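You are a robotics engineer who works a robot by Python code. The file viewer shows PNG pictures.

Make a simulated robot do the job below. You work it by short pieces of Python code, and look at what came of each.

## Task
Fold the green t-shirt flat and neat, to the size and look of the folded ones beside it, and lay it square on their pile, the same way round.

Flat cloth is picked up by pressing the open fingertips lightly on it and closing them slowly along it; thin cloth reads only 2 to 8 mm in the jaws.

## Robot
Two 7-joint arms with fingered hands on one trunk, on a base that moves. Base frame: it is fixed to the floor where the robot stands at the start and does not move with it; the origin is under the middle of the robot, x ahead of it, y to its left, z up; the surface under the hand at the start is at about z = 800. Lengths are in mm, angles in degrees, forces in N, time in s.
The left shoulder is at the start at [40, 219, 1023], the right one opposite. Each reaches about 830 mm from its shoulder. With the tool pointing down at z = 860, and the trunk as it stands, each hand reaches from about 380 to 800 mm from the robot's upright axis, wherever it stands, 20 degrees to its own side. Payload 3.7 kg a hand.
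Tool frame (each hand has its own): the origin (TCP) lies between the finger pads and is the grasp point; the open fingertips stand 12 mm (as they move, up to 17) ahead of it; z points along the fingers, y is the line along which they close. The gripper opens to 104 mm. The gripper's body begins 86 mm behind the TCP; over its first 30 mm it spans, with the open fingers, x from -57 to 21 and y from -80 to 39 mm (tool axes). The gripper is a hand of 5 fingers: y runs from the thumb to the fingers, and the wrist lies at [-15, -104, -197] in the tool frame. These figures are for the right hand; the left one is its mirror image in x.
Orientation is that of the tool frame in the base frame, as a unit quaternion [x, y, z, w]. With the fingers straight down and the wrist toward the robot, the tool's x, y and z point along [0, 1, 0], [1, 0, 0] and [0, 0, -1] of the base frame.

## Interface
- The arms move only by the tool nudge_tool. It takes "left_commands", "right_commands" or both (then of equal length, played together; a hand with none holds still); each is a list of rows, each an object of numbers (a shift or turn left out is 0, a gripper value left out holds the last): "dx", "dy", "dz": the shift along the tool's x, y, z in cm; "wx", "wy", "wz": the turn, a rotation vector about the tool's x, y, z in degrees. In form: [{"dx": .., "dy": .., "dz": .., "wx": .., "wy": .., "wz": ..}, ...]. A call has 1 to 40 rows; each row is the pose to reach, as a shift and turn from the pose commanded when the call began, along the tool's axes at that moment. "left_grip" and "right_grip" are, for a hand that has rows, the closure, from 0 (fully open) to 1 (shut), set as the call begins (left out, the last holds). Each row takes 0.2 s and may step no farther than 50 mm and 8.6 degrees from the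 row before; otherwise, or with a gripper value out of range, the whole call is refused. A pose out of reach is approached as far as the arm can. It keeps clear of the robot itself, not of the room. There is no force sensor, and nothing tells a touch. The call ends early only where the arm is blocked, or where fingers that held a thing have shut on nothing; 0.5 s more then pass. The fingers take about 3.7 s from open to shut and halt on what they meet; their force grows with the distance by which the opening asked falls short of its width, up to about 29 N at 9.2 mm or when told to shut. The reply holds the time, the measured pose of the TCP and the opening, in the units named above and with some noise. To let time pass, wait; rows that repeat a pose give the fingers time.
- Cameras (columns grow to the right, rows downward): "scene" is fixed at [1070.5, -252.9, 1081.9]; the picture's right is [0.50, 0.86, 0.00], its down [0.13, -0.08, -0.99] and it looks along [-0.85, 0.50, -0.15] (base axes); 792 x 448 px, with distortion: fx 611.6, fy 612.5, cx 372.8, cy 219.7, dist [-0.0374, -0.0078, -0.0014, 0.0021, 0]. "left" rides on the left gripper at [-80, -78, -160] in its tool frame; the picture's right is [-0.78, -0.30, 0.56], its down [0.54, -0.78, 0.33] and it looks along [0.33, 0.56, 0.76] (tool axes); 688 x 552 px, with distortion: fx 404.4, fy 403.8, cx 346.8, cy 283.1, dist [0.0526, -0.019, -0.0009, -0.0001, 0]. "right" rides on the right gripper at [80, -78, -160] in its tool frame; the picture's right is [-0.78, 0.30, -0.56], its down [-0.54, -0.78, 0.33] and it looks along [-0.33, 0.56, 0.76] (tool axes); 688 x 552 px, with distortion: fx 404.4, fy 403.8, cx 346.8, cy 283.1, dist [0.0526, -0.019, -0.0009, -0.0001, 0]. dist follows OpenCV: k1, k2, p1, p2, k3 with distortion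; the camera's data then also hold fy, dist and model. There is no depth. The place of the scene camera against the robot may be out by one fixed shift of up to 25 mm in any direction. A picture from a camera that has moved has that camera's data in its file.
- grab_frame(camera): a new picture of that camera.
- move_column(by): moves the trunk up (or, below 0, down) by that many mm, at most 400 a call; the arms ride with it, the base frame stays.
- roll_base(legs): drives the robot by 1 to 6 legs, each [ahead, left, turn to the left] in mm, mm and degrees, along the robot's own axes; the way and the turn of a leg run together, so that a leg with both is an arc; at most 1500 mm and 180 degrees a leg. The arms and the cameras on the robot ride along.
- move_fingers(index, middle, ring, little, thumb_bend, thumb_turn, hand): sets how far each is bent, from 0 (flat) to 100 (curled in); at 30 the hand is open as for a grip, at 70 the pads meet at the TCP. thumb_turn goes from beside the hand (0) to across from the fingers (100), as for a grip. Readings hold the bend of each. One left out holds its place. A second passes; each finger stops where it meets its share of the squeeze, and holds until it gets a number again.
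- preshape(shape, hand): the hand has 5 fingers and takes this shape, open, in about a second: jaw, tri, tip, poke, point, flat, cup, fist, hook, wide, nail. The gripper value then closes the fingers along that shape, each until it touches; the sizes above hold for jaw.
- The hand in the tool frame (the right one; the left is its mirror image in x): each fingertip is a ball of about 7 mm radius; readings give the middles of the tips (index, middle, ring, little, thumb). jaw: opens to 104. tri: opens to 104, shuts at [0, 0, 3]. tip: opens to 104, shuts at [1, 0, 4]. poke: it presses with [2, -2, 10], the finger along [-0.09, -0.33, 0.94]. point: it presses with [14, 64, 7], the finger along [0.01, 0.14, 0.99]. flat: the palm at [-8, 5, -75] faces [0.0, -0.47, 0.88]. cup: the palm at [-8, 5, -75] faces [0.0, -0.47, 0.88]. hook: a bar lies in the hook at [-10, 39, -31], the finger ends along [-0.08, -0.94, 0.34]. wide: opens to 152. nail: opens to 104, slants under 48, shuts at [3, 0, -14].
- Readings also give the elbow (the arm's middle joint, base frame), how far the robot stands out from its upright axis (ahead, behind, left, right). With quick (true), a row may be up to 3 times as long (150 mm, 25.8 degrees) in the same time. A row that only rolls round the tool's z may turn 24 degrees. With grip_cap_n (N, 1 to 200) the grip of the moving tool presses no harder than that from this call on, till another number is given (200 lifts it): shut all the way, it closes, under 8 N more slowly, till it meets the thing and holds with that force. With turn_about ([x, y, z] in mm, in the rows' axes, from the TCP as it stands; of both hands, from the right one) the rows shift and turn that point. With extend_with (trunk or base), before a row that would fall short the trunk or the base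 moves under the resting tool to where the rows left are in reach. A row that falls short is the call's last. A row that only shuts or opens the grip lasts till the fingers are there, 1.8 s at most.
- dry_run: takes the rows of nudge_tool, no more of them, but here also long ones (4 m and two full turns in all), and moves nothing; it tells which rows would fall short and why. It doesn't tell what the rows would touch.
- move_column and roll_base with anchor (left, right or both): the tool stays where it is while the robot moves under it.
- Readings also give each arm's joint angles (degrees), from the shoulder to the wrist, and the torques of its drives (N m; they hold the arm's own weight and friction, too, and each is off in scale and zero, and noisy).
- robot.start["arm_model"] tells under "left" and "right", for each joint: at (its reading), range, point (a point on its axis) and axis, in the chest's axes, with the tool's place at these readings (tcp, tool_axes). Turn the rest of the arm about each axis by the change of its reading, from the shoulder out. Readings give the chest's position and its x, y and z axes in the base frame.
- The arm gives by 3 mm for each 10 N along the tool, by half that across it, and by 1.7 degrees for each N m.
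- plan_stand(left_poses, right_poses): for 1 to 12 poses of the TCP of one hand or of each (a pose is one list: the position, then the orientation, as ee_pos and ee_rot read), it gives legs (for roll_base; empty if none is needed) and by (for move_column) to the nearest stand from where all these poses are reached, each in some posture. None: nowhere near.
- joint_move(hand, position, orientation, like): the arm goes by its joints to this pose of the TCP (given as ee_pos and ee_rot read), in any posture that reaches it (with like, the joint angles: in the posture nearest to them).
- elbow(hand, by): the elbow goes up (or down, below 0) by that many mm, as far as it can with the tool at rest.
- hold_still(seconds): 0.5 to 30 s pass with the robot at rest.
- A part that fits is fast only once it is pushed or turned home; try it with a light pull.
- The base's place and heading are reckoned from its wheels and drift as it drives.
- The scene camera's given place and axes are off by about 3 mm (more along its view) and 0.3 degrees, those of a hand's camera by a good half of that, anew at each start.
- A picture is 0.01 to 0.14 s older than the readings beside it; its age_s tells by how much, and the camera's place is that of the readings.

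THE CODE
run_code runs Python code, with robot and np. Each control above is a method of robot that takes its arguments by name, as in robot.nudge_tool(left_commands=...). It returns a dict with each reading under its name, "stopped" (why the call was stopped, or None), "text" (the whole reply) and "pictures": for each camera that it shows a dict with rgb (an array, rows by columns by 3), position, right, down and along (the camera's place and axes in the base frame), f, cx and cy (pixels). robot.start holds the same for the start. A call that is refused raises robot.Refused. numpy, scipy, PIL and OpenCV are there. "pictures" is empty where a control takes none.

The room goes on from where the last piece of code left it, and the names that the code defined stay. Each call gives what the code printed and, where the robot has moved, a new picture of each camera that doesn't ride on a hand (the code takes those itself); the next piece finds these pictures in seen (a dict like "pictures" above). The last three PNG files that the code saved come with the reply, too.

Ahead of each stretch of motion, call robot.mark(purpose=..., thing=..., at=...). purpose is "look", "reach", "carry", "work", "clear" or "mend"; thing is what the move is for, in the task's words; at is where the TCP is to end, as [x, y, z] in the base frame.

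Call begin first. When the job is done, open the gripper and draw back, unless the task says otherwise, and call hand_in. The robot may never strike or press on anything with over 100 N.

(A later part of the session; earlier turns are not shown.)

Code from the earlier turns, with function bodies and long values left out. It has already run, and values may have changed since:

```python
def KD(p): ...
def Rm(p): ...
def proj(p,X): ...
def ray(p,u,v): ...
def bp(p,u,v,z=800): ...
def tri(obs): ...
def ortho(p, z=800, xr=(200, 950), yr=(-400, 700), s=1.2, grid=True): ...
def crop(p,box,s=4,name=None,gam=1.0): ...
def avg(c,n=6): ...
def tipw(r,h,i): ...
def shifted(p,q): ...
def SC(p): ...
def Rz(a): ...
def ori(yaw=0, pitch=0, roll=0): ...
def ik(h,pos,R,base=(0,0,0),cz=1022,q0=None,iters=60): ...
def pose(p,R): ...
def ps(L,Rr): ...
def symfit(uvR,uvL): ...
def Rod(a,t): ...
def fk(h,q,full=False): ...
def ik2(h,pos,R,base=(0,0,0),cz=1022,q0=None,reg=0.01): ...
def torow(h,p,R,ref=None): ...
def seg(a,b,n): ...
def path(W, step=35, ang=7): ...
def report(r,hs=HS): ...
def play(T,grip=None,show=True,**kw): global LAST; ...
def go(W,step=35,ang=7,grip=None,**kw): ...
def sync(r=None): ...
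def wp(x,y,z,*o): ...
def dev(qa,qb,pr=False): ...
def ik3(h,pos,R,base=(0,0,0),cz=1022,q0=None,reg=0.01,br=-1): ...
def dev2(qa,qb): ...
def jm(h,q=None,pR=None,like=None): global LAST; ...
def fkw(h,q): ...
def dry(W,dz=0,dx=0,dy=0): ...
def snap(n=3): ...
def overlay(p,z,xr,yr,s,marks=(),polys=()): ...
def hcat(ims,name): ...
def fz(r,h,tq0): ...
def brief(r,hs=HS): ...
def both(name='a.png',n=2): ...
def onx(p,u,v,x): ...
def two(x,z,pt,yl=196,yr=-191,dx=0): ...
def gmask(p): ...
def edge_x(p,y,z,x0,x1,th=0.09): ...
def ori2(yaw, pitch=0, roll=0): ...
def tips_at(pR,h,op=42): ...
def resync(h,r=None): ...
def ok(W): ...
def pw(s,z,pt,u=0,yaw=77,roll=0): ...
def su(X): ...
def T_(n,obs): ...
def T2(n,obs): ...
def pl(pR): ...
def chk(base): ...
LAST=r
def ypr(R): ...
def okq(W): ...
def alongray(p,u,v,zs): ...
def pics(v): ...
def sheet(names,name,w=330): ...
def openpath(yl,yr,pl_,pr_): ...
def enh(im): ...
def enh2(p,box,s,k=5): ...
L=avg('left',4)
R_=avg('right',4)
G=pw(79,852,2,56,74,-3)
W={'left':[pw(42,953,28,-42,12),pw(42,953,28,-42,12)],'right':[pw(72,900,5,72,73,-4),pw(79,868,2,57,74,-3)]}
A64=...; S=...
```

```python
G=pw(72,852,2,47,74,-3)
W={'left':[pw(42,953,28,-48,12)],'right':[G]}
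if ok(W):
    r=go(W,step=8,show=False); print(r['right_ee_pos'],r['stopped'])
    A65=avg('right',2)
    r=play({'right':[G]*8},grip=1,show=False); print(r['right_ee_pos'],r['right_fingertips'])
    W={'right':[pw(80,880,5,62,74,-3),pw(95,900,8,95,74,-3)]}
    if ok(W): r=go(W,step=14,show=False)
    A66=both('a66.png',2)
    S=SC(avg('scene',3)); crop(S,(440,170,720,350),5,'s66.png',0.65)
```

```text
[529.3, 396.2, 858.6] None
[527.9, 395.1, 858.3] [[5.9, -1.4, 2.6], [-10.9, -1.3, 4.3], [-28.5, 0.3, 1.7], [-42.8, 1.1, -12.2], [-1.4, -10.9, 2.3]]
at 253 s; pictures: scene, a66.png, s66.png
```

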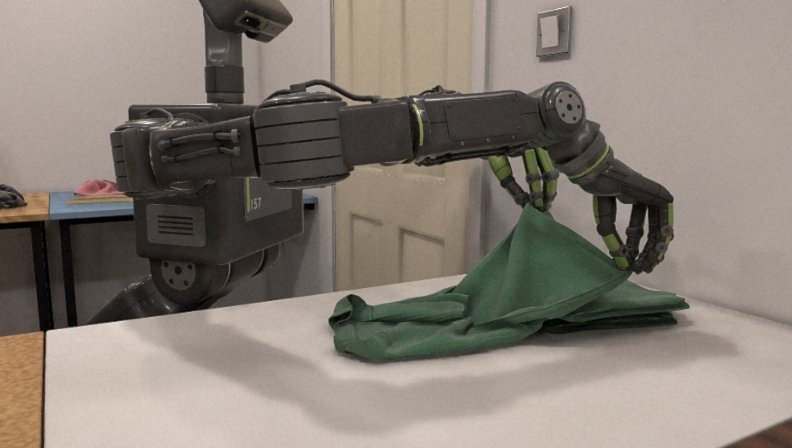

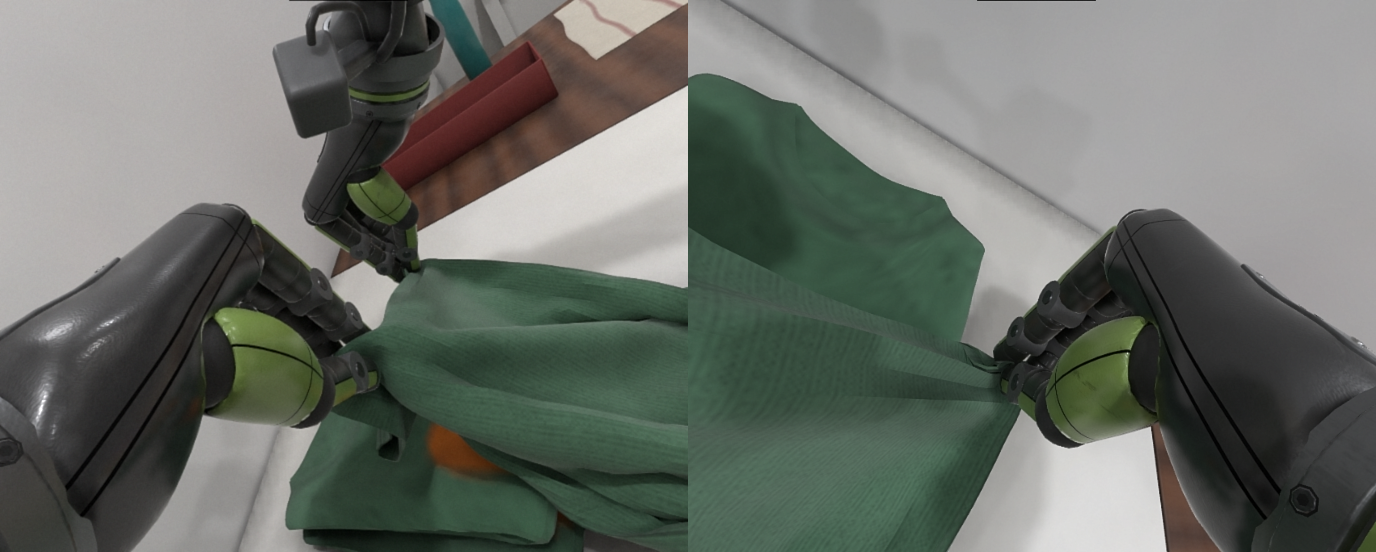

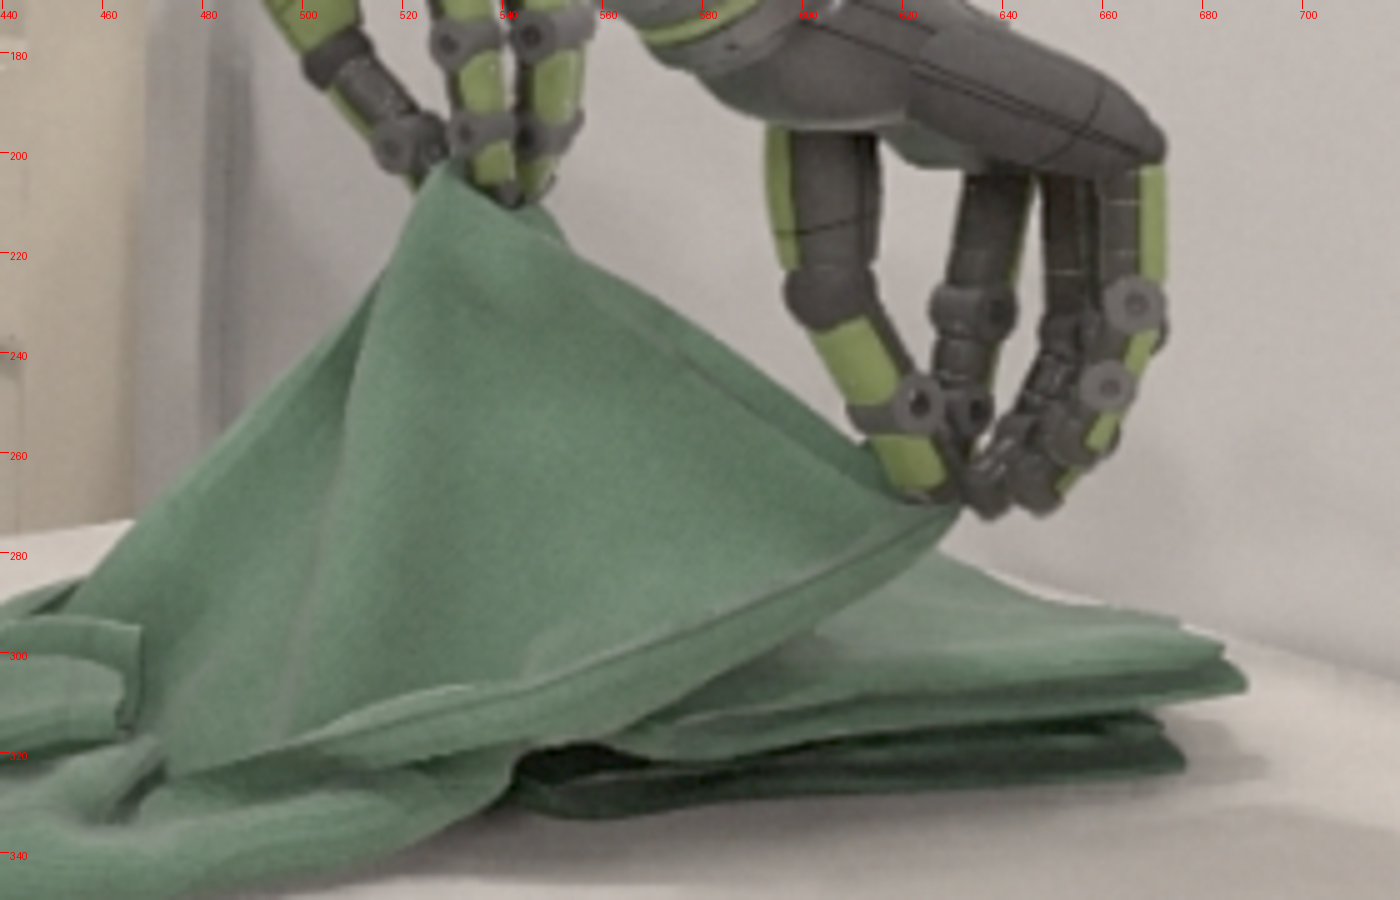

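```python
L=avg('left',6); A66['left']=L
a=crop(L,(300,340,520,552),6,None,0.45); a.save('l66.png')
for z in [850,860,870,880,890,910]: print(z,su(bp(L,397,459,z)),su(bp(L,378,459,z)),su(bp(L,405,433,z)),su(bp(L,335,412,z)))
```

```text
850 [ 94. -47. 850.] [110. -47. 850.] [ 92. -29. 850.] [173.  -8. 850.]
860 [ 85. -52. 860.] [100. -52. 860.] [ 83. -35. 860.] [160. -15. 860.]
870 [ 76. -57. 870.] [ 91. -57. 870.] [ 75. -40. 870.] [147. -21. 870.]
880 [ 67. -61. 880.] [ 81. -62. 880.] [ 66. -46. 880.] [135. -28. 880.]
890 [ 58. -66. 890.] [ 72. -67. 890.] [ 57. -52. 890.] [122. -35. 890.]
910 [ 41. -76. 910.] [ 52. -76. 910.] [ 40. -63. 910.] [ 97. -48. 910.]
at 253 s; pictures: l66.png
```

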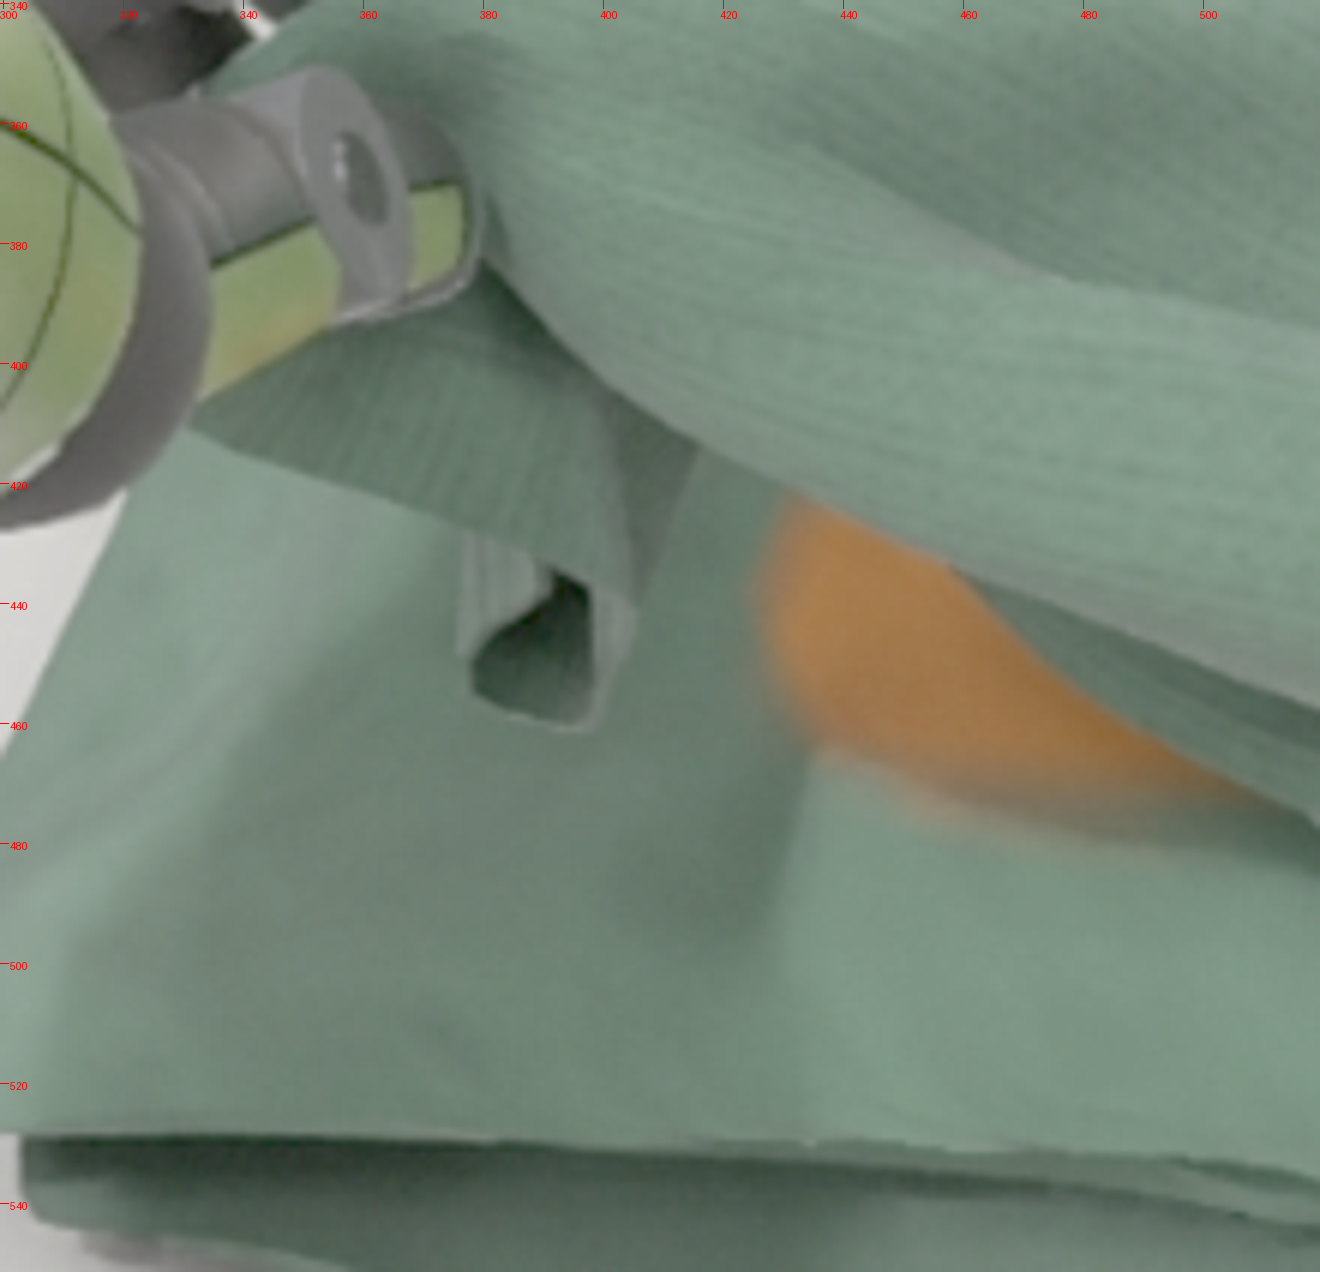

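```python
robot.mark(purpose='mend',thing='green t-shirt: lay the near hem corner open',at=pw(62,872,15,32)[0].tolist())
W={'left':[pw(52,925,26,-48,12),pw(58,898,22,-10,12),pw(62,874,18,32,12)],
   'right':[pw(97,905,8,97,74,-3),pw(97,928,8,112,74,-3),pw(97,945,8,128,74,-3)]}
if ok(W):
    r=go(W,step=10,show=False); print(r['stopped'])
    A67=both('a67.png',2)
    S=SC(avg('scene',3)); crop(S,(440,170,720,350),5,'s67.png',0.65)
    crop(A67['left'],(250,280,600,552),4,'l67.png',0.5)
```

```text
right hand would fall short: row 3 (row 3: joint 7 at its end (1 is at the shoulder); short by 10.0 mm and 0.0 degrees; another posture of the arm reaches the last pose; with extend_with the robot looks for a place from
at 253 s; pictures: scene
```

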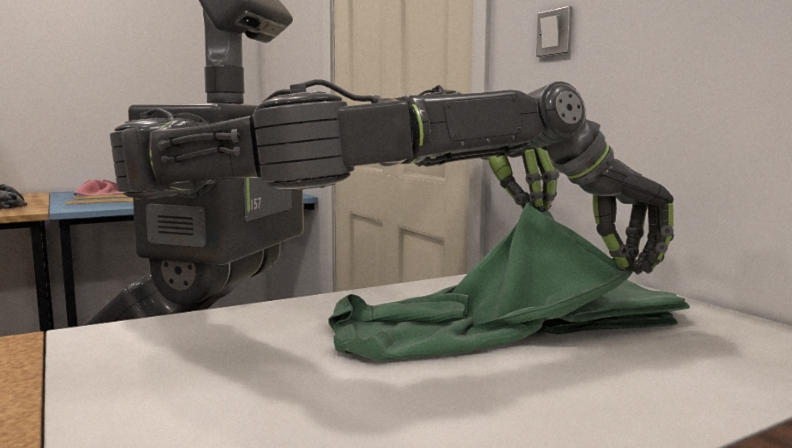

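```python
W={'left':[pw(52,925,26,-48,12),pw(58,898,22,-10,12),pw(62,874,18,32,12)],
   'right':[pw(97,905,12,97,72,-3),pw(97,928,16,112,70,-3),pw(97,945,20,128,68,-3)]}
if ok(W):
    r=go(W,step=10,show=False); print(r['stopped'])
    A67=both('a67.png',2)
    S=SC(avg('scene',3)); crop(S,(440,170,720,350),5,'s67.png',0.65)
    crop(A67['left'],(250,280,600,552),4,'l67.png',0.5)
```

```text
None
at 256 s; pictures: scene, a67.png, s67.png, l67.png
```

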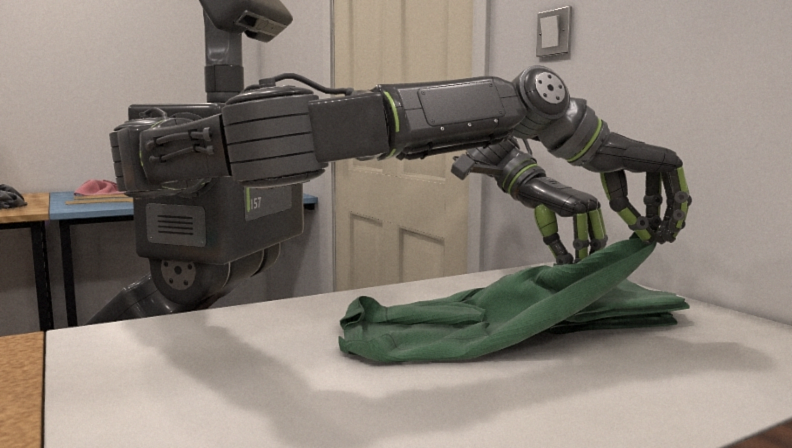

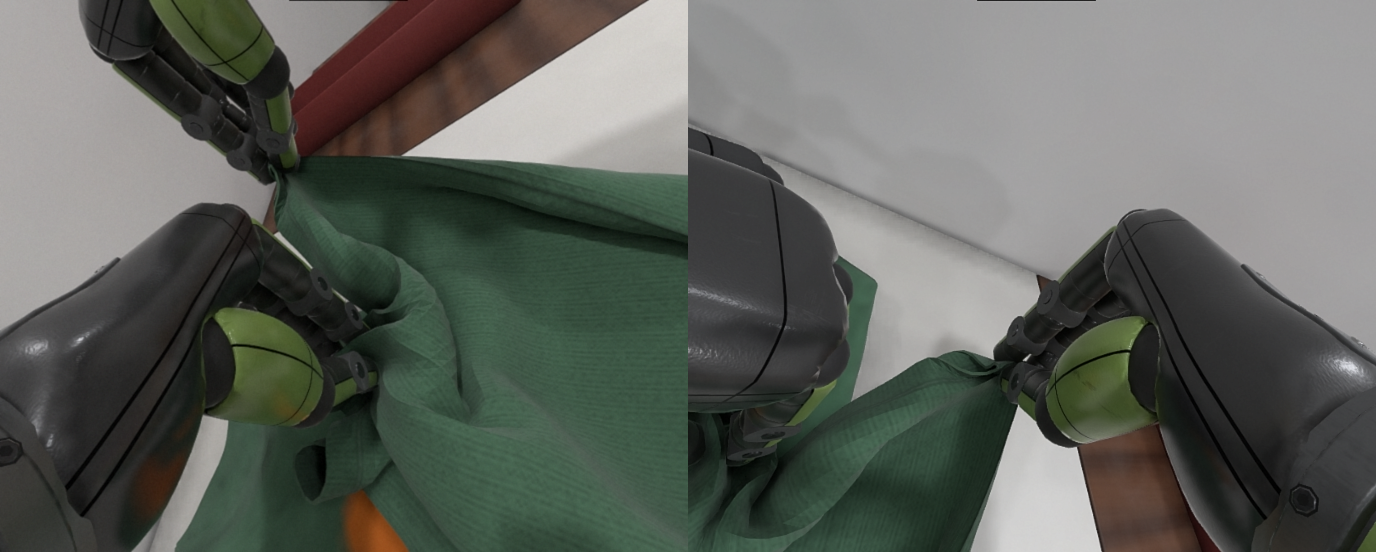

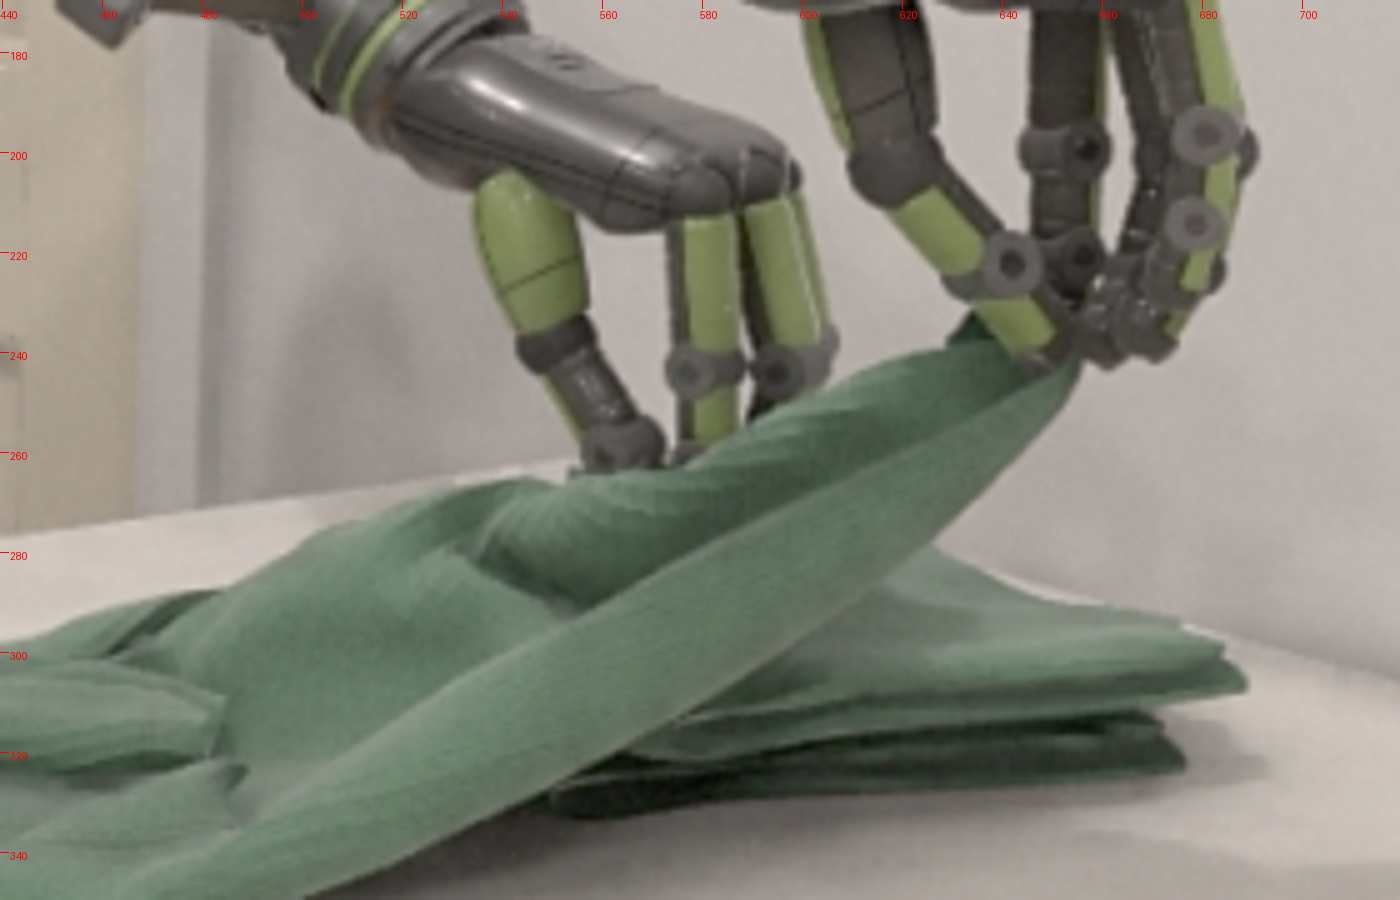

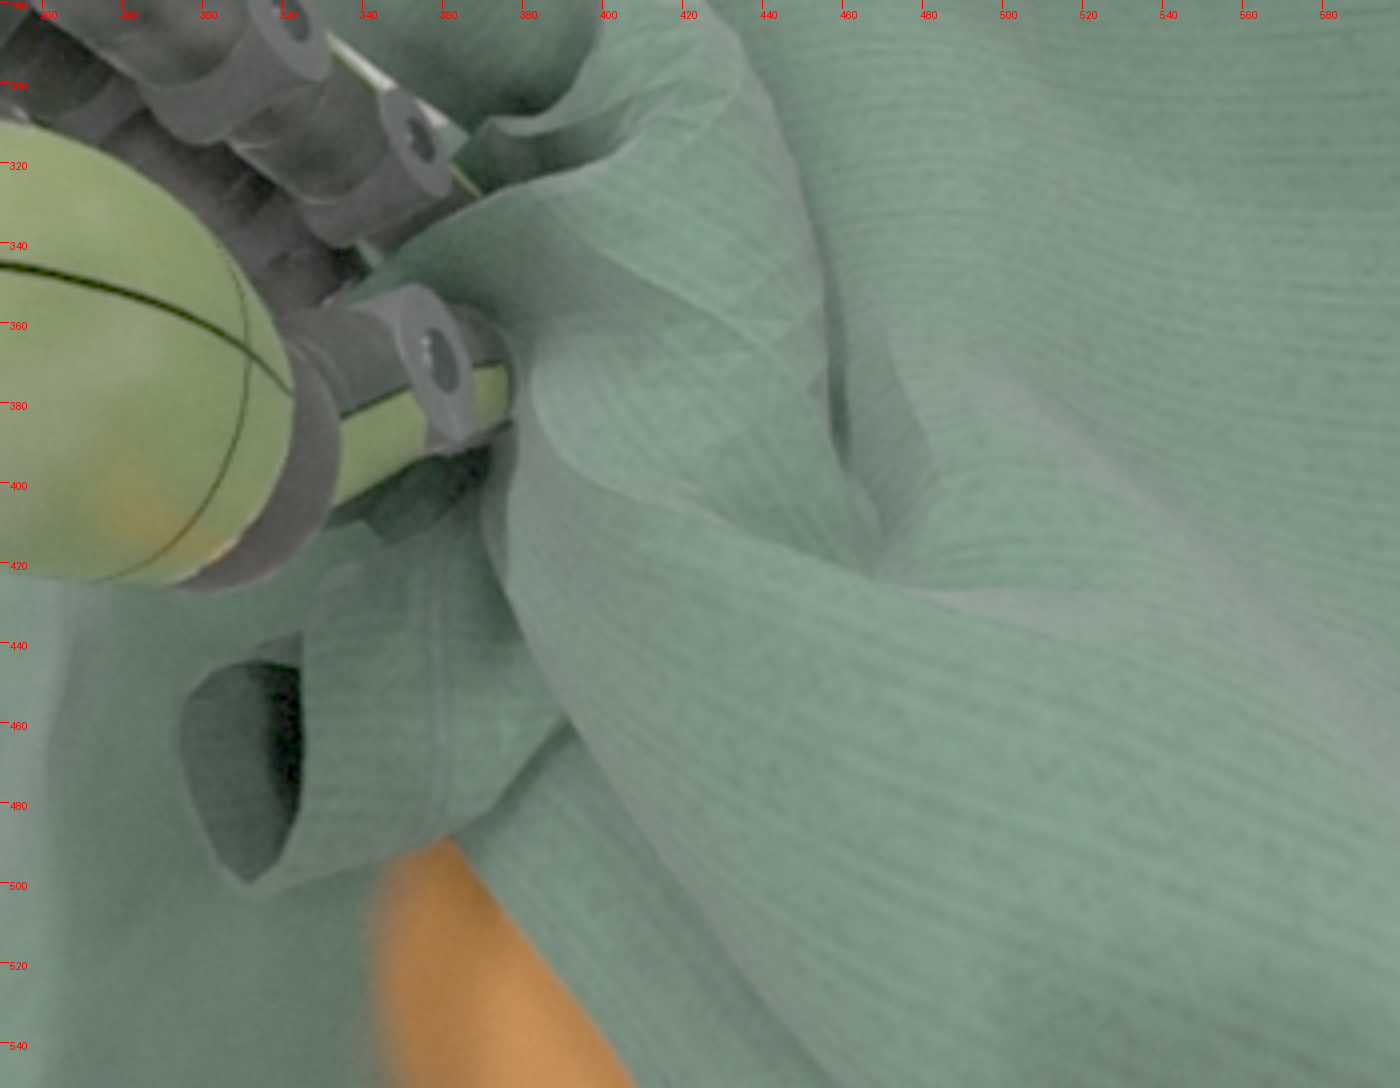

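```python
L=A67['left']
for z in [845,855,865]: print(z,[su(bp(L,u,v,z)).tolist() for u,v in [(312,500),(372,482),(326,425),(295,455)]])
W={'left':[pw(62,880,18,34,12)]}
r=play({'left':[pw(62,874+i,18,32,12) for i in range(6)]},grip=0.64,show=False); print(r['left_opening'])
W={'left':[pw(66,915,16,25,14),pw(85,925,12,-15,22)]}
if ok(W):
    r=go(W,step=14,show=False)
    A68=both('a68.png',2)
    crop(A68['left'],(250,230,600,520),4,'l68.png',0.5)
```

```text
845 [[98.0, -25.0, 845.0], [63.0, -15.0, 845.0], [101.0, 11.0, 845.0], [119.0, -5.0, 845.0]]
855 [[87.0, -27.0, 855.0], [55.0, -17.0, 855.0], [91.0, 8.0, 855.0], [107.0, -8.0, 855.0]]
865 [[77.0, -28.0, 865.0], [47.0, -19.0, 865.0], [80.0, 4.0, 865.0], [96.0, -10.0, 865.0]]
29.5
at 261 s; pictures: scene, a68.png, l68.png
```

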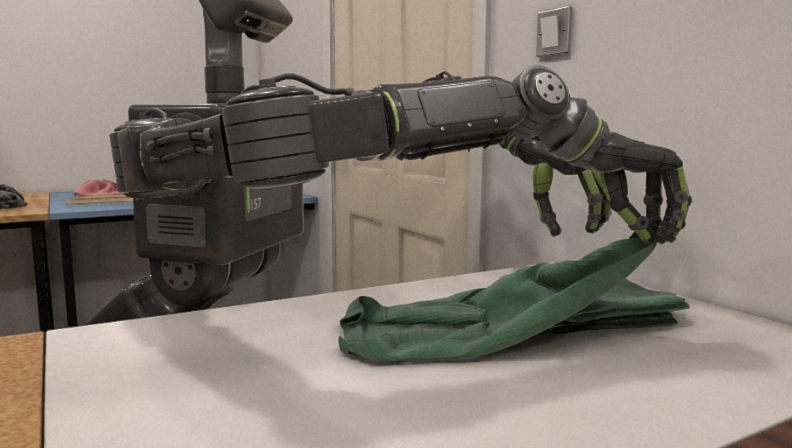

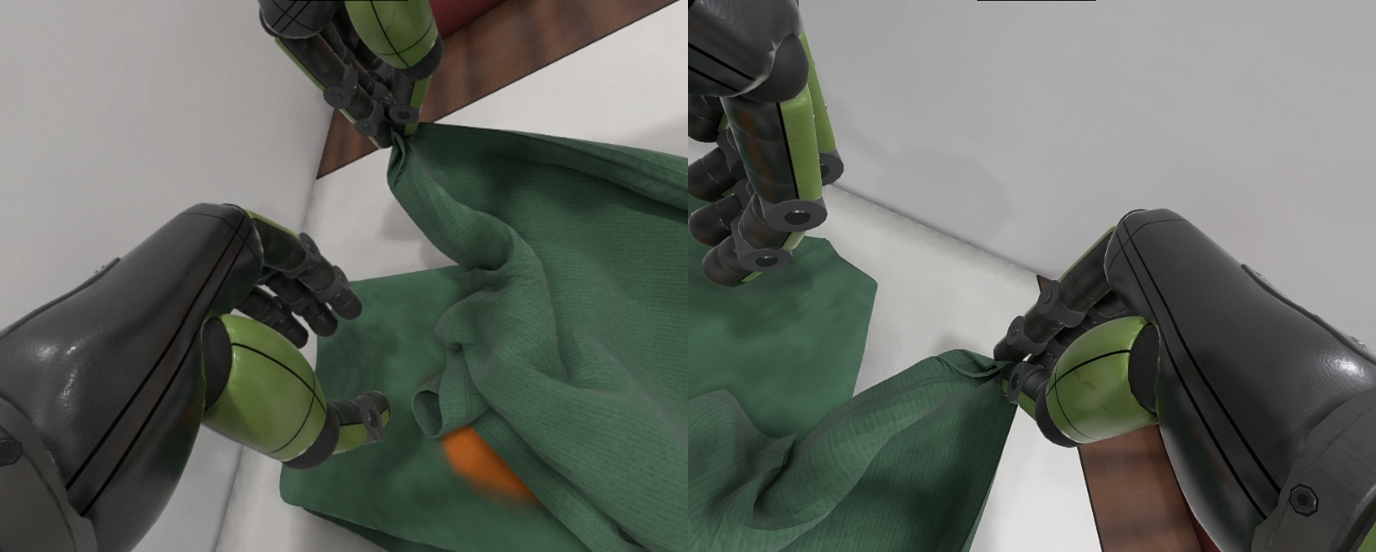

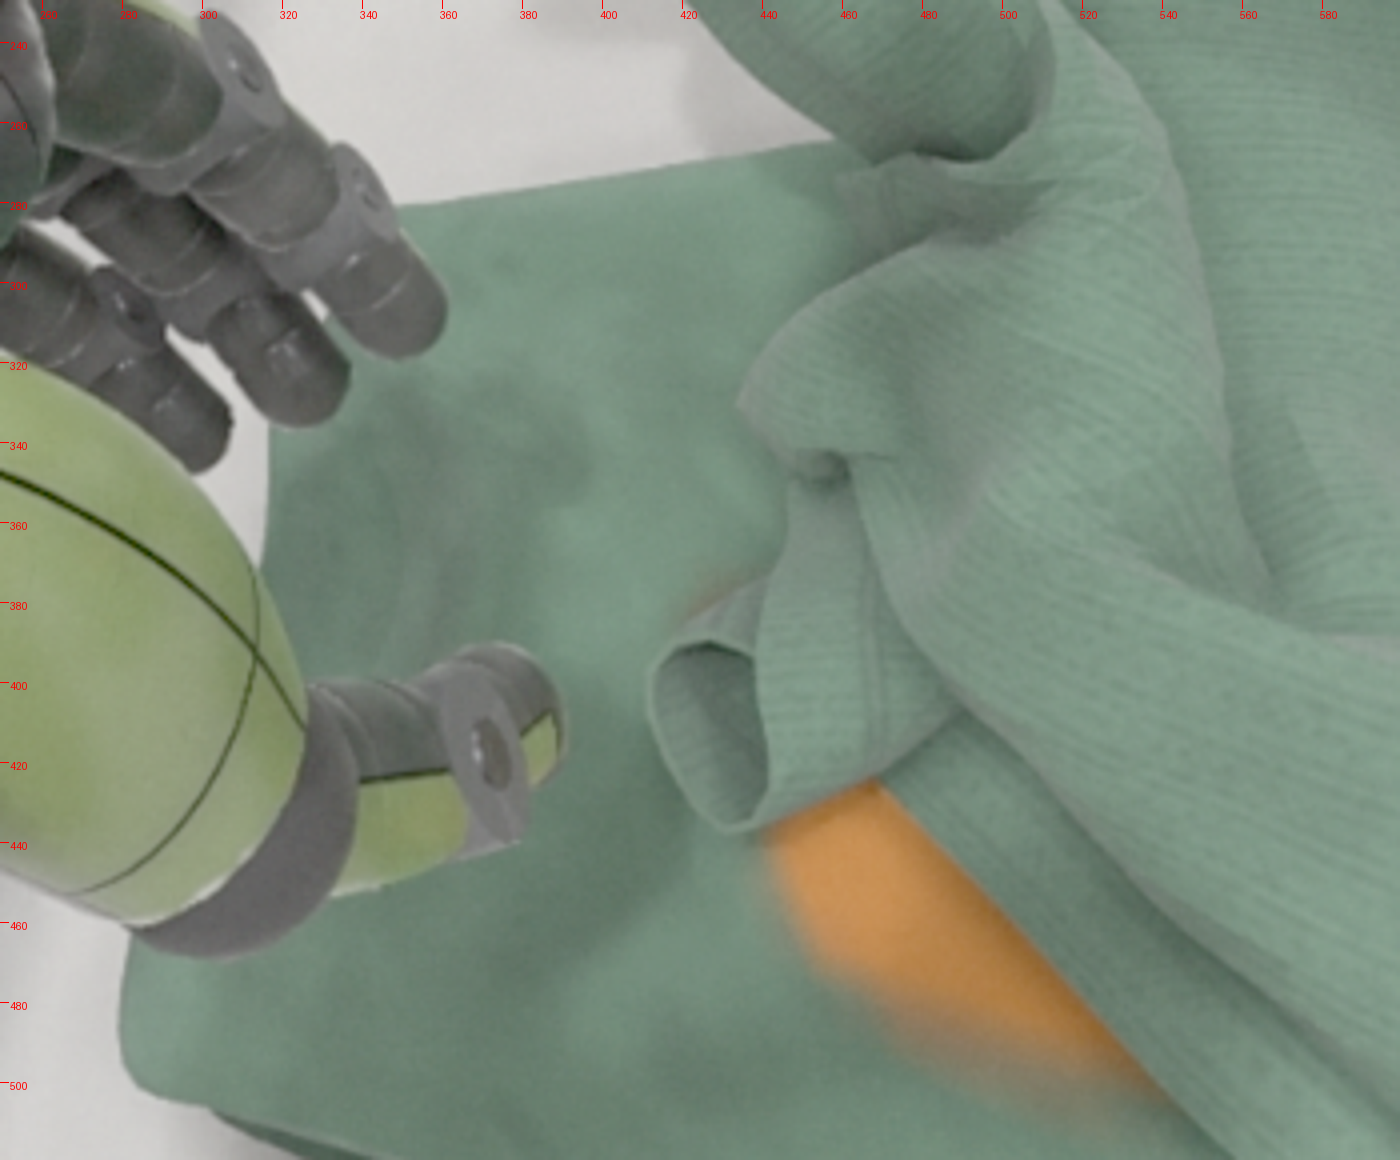

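```python
p=A67['left']; q=A68['left']
T2('loop tip',[(p,312,500),(q,433,437)])
T2('seam/stitch',[(p,365,486),(q,468,423)])
T2('loop bottom',[(p,294,462),(q,411,403)])
T2('loop top',[(p,326,462),(q,440,405)])
```

```text
loop tip [ 63. -34. 879.] [array([-2.1, 10.3]), array([ 1.3, -7.2])]
seam/stitch [ 58. -21. 856.] [array([-0.8,  5.7]), array([ 0.6, -4.1])]
loop bottom [ 80. -20. 878.] [array([-1.7,  7.1]), array([ 1.2, -5.2])]
loop top [ 65. -18. 874.] [array([-1.4,  6.6]), array([ 1.1, -4.8])]
at 261 s; pictures: none, as the robot has not moved
```

```python
for z in [850,860,870]: print(z,[su(bp(q,u,v,z)).tolist() for u,v in [(433,437),(468,423),(411,403),(440,405)]])
robot.mark(purpose='mend',thing='green t-shirt, near hem corner',at=pw(82,860,8,-22)[0].tolist())
W={'left':[pw(84,892,8,-30,20)]}
if ok(W):
    r=go(W,step=14,show=False)
    A69=both('a69.png',2)
    crop(A69['left'],(250,230,600,520),4,'l69.png',0.5)
```

```text
850 [[79.0, -33.0, 850.0], [60.0, -22.0, 850.0], [98.0, -17.0, 850.0], [79.0, -15.0, 850.0]]
860 [[74.0, -35.0, 860.0], [56.0, -24.0, 860.0], [92.0, -19.0, 860.0], [73.0, -17.0, 860.0]]
870 [[68.0, -36.0, 870.0], [51.0, -26.0, 870.0], [85.0, -21.0, 870.0], [68.0, -19.0, 870.0]]
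at 262 s; pictures: scene, a69.png, l69.png
```

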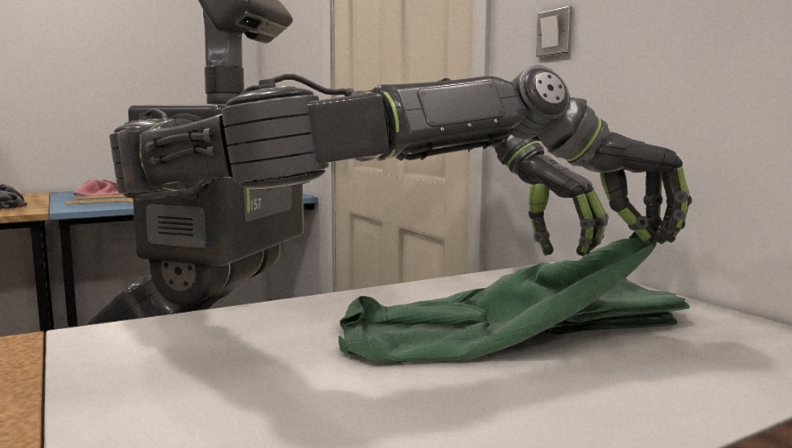

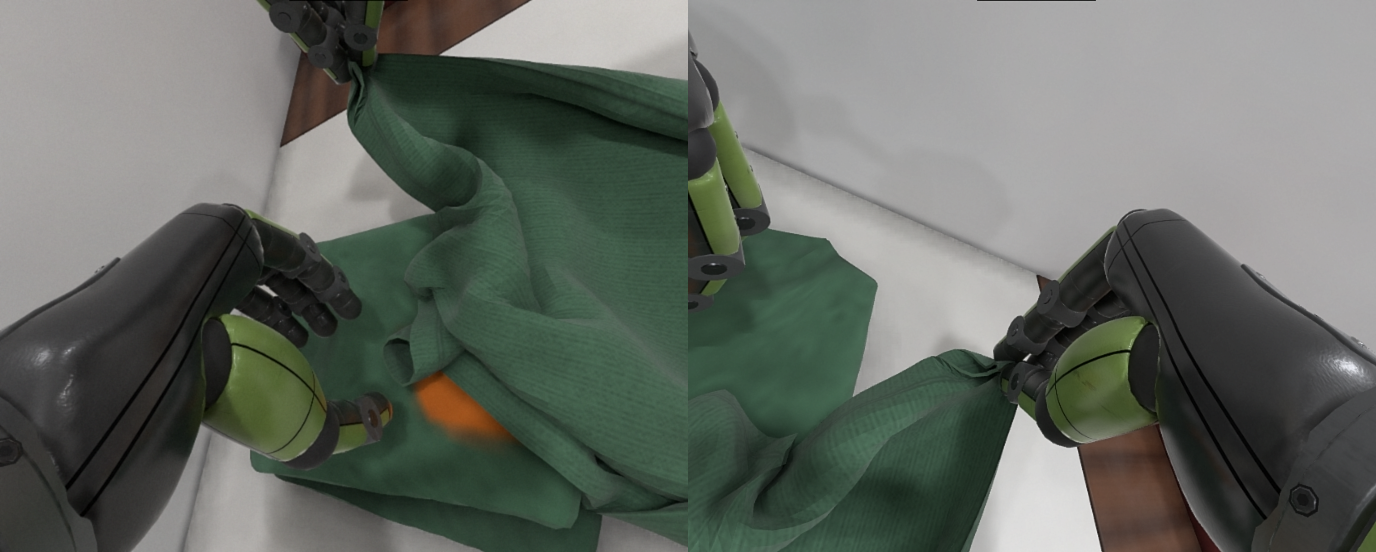

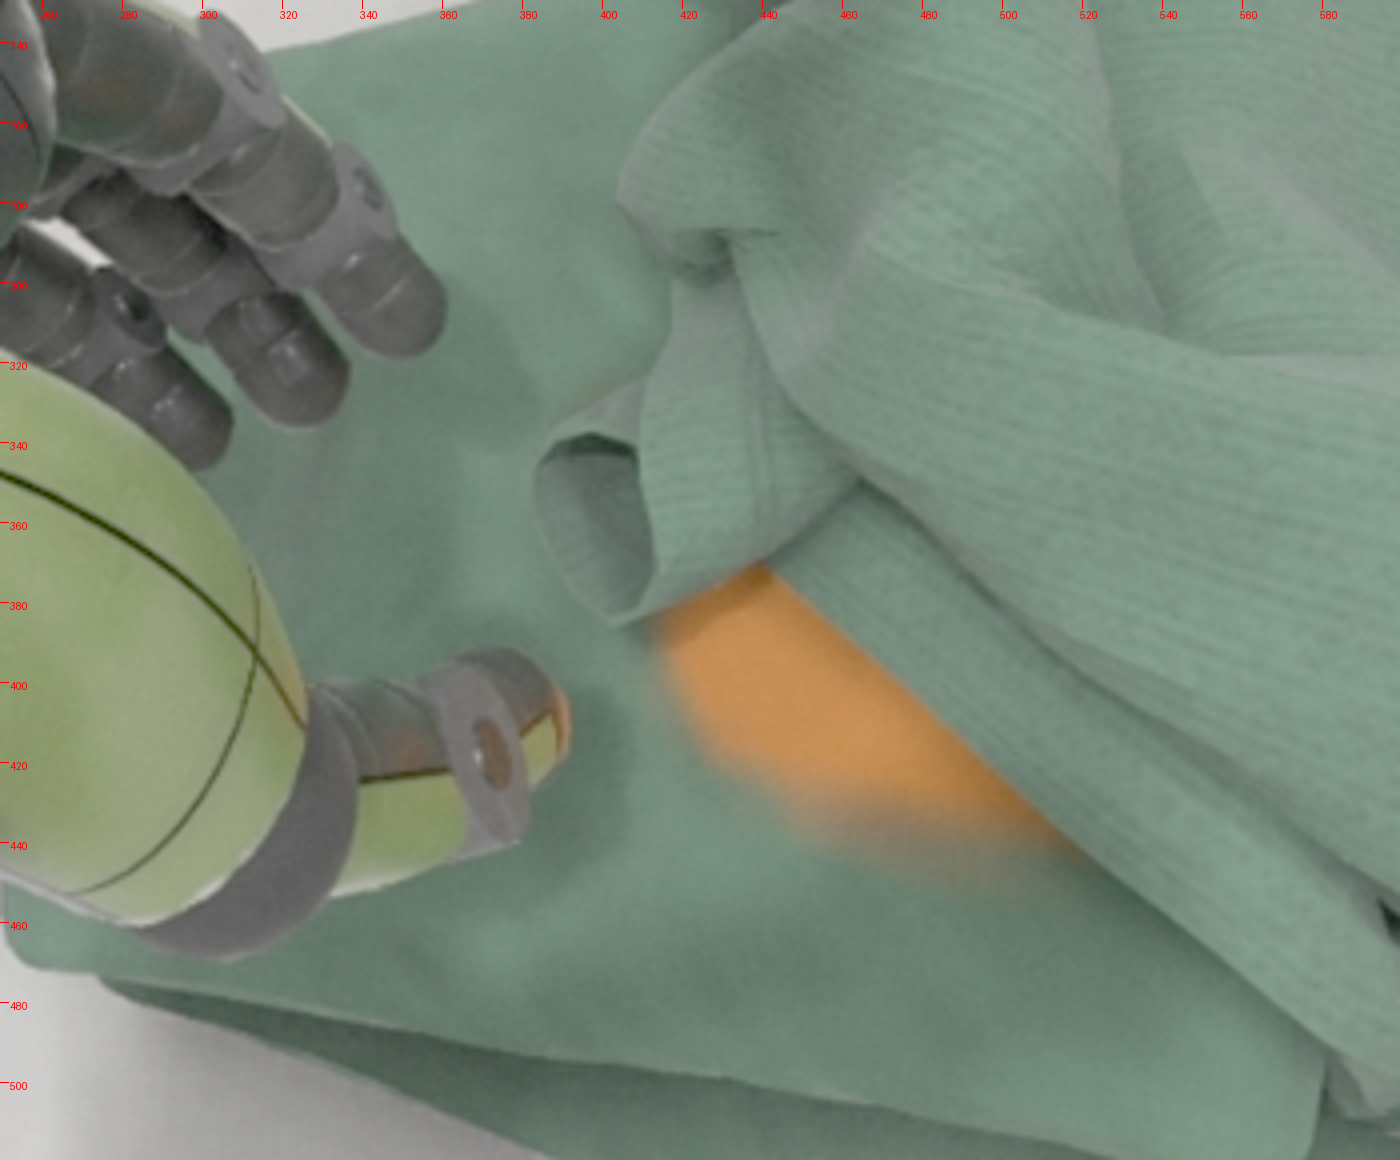

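```python
p=A69['left']
T2('loop tip',[(p,405,386),(q,433,437)])
T2('seam/stitch',[(p,440,370),(q,468,423)])
T2('loop bottom',[(p,382,352),(q,411,403)])
T2('loop inner',[(p,409,343),(q,438,396)])
T2('joint',[(p,465,349),(q,488,404)])
T2('bunch',[(p,404,281),(q,433,331)])
```

```text
loop tip [ 73. -35. 861.] [array([ 0.1, -0. ]), array([-0.1,  0. ])]
seam/stitch [ 61. -22. 849.] [array([ 0.5, -0.1]), array([-0.5,  0.1])]
loop bottom [ 82. -22. 874.] [array([-0.6,  0.2]), array([ 0.5, -0.1])]
loop inner [ 70. -14. 869.] [array([-0.1,  0. ]), array([ 0.1, -0. ])]
joint [ 51.  -9. 847.] [array([-2., -0.]), array([2. , 0.2])]
bunch [ 91.  30. 855.] [array([-0.6,  0.1]), array([ 0.6, -0.1])]
at 262 s; pictures: none, as the robot has not moved
```

```python
G=pw(70,859,4,-23,22)
print([su(t).tolist() for t in tips_at(G,'left',37)])
W={'left':[pw(72,874,5,-25,22),G]}
if ok(W):
    r=go(W,step=9,show=False); print(r['left_ee_pos'])
    A70=avg('left',2)
    r=play({'left':[G]*8},grip=1,show=False); print(r['left_ee_pos'],r['left_fingertips'])
    r=go({'left':[pw(78,890,8,-35,24),pw(88,915,12,-70,28)]},step=14,show=False)
    A71=both('a71.png',2)
    crop(A70,(250,230,600,520),3,'l70.png',0.5)
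```

```text
[[80.0, 2.0, 857.0], [94.0, -8.0, 857.0], [107.0, -16.0, 861.0], [121.0, -24.0, 873.0], [56.0, -44.0, 854.0]]
[457.8, 408.6, 859.9]
[457.9, 408.7, 860.2] [[-7.0, 2.5, 4.2], [10.5, 1.4, 4.7], [28.5, 0.3, -0.2], [43.9, 1.6, -11.9], [2.8, -2.1, 1.8]]
at 269 s; pictures: scene, a71.png, l70.png
```

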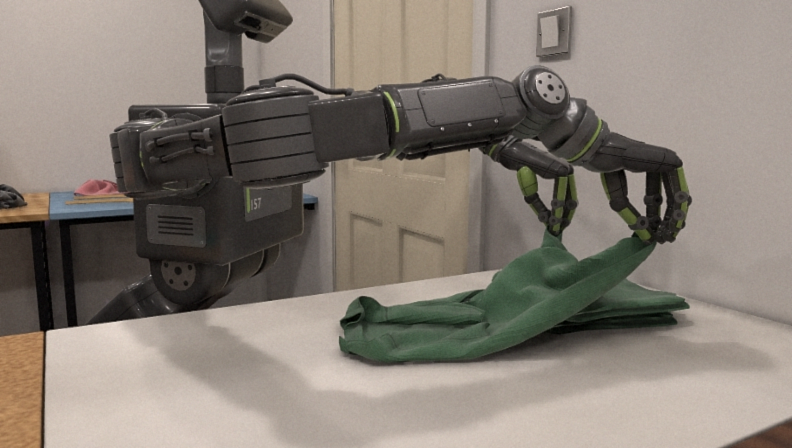

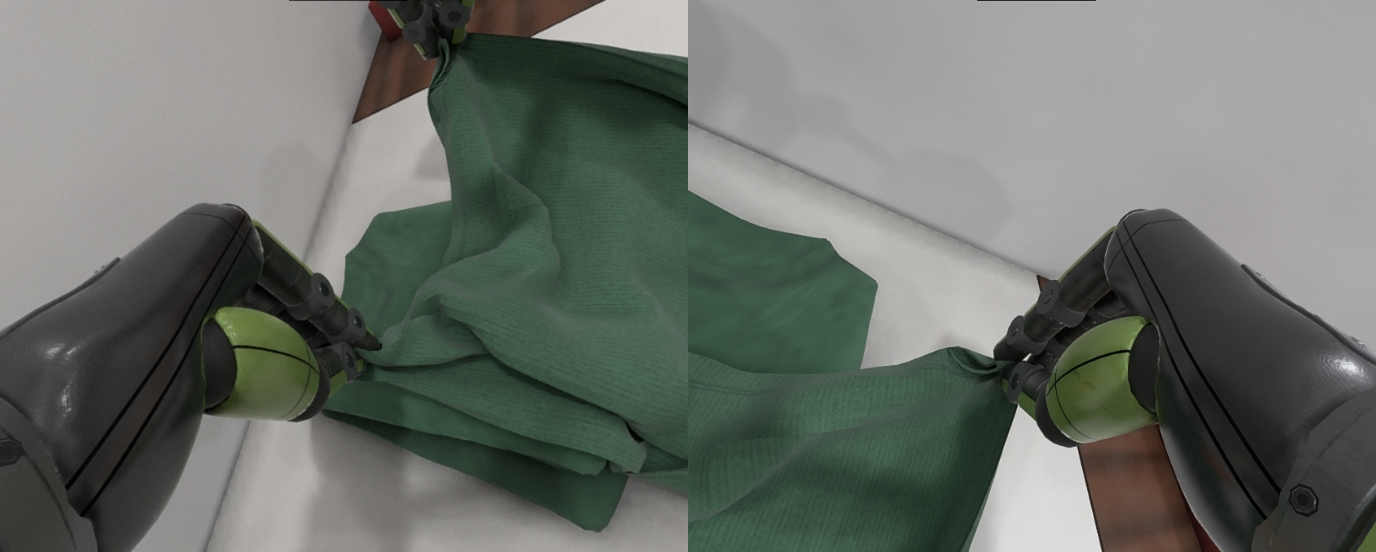

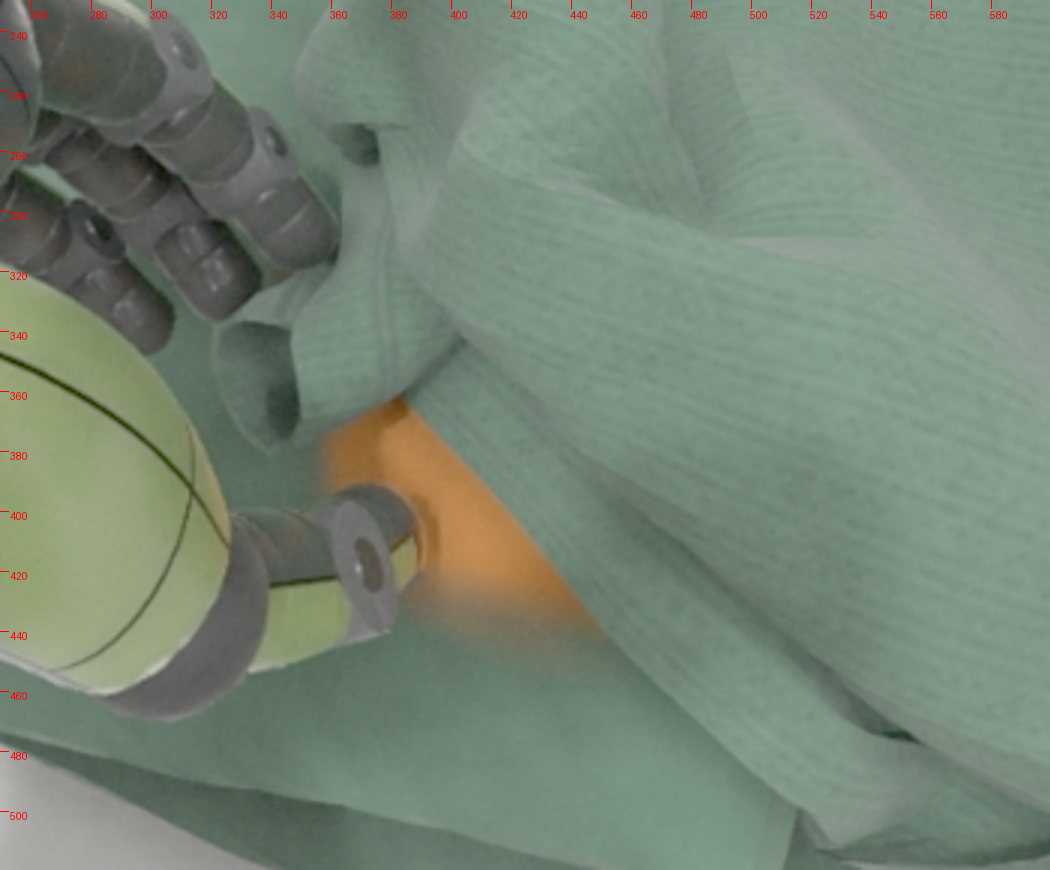

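```python
robot.mark(purpose='mend',thing='green t-shirt: spread the hem',at=pw(125,955,15,-135)[0].tolist())
W={'left':[pw(105,945,14,-105,32),pw(122,955,16,-135,36)],'right':[pw(108,952,20,130,68,-3),pw(122,960,22,133,68,-3)]}
if ok(W):
    r=go(W,step=12,show=False); print(r['stopped'],r['left_elbow'],r['left_ee_pos'],r['right_ee_pos'])
    A72=both('a72.png',2)
    S=SC(avg('scene',3)); crop(S,(320,170,740,380),4,'s72.png',0.65)
```

```text
None [-45.1, 521.9, 1125.9] [358.9, 484.5, 956.1] [622.0, 426.8, 961.1]
at 272 s; pictures: scene, a72.png, s72.png
```

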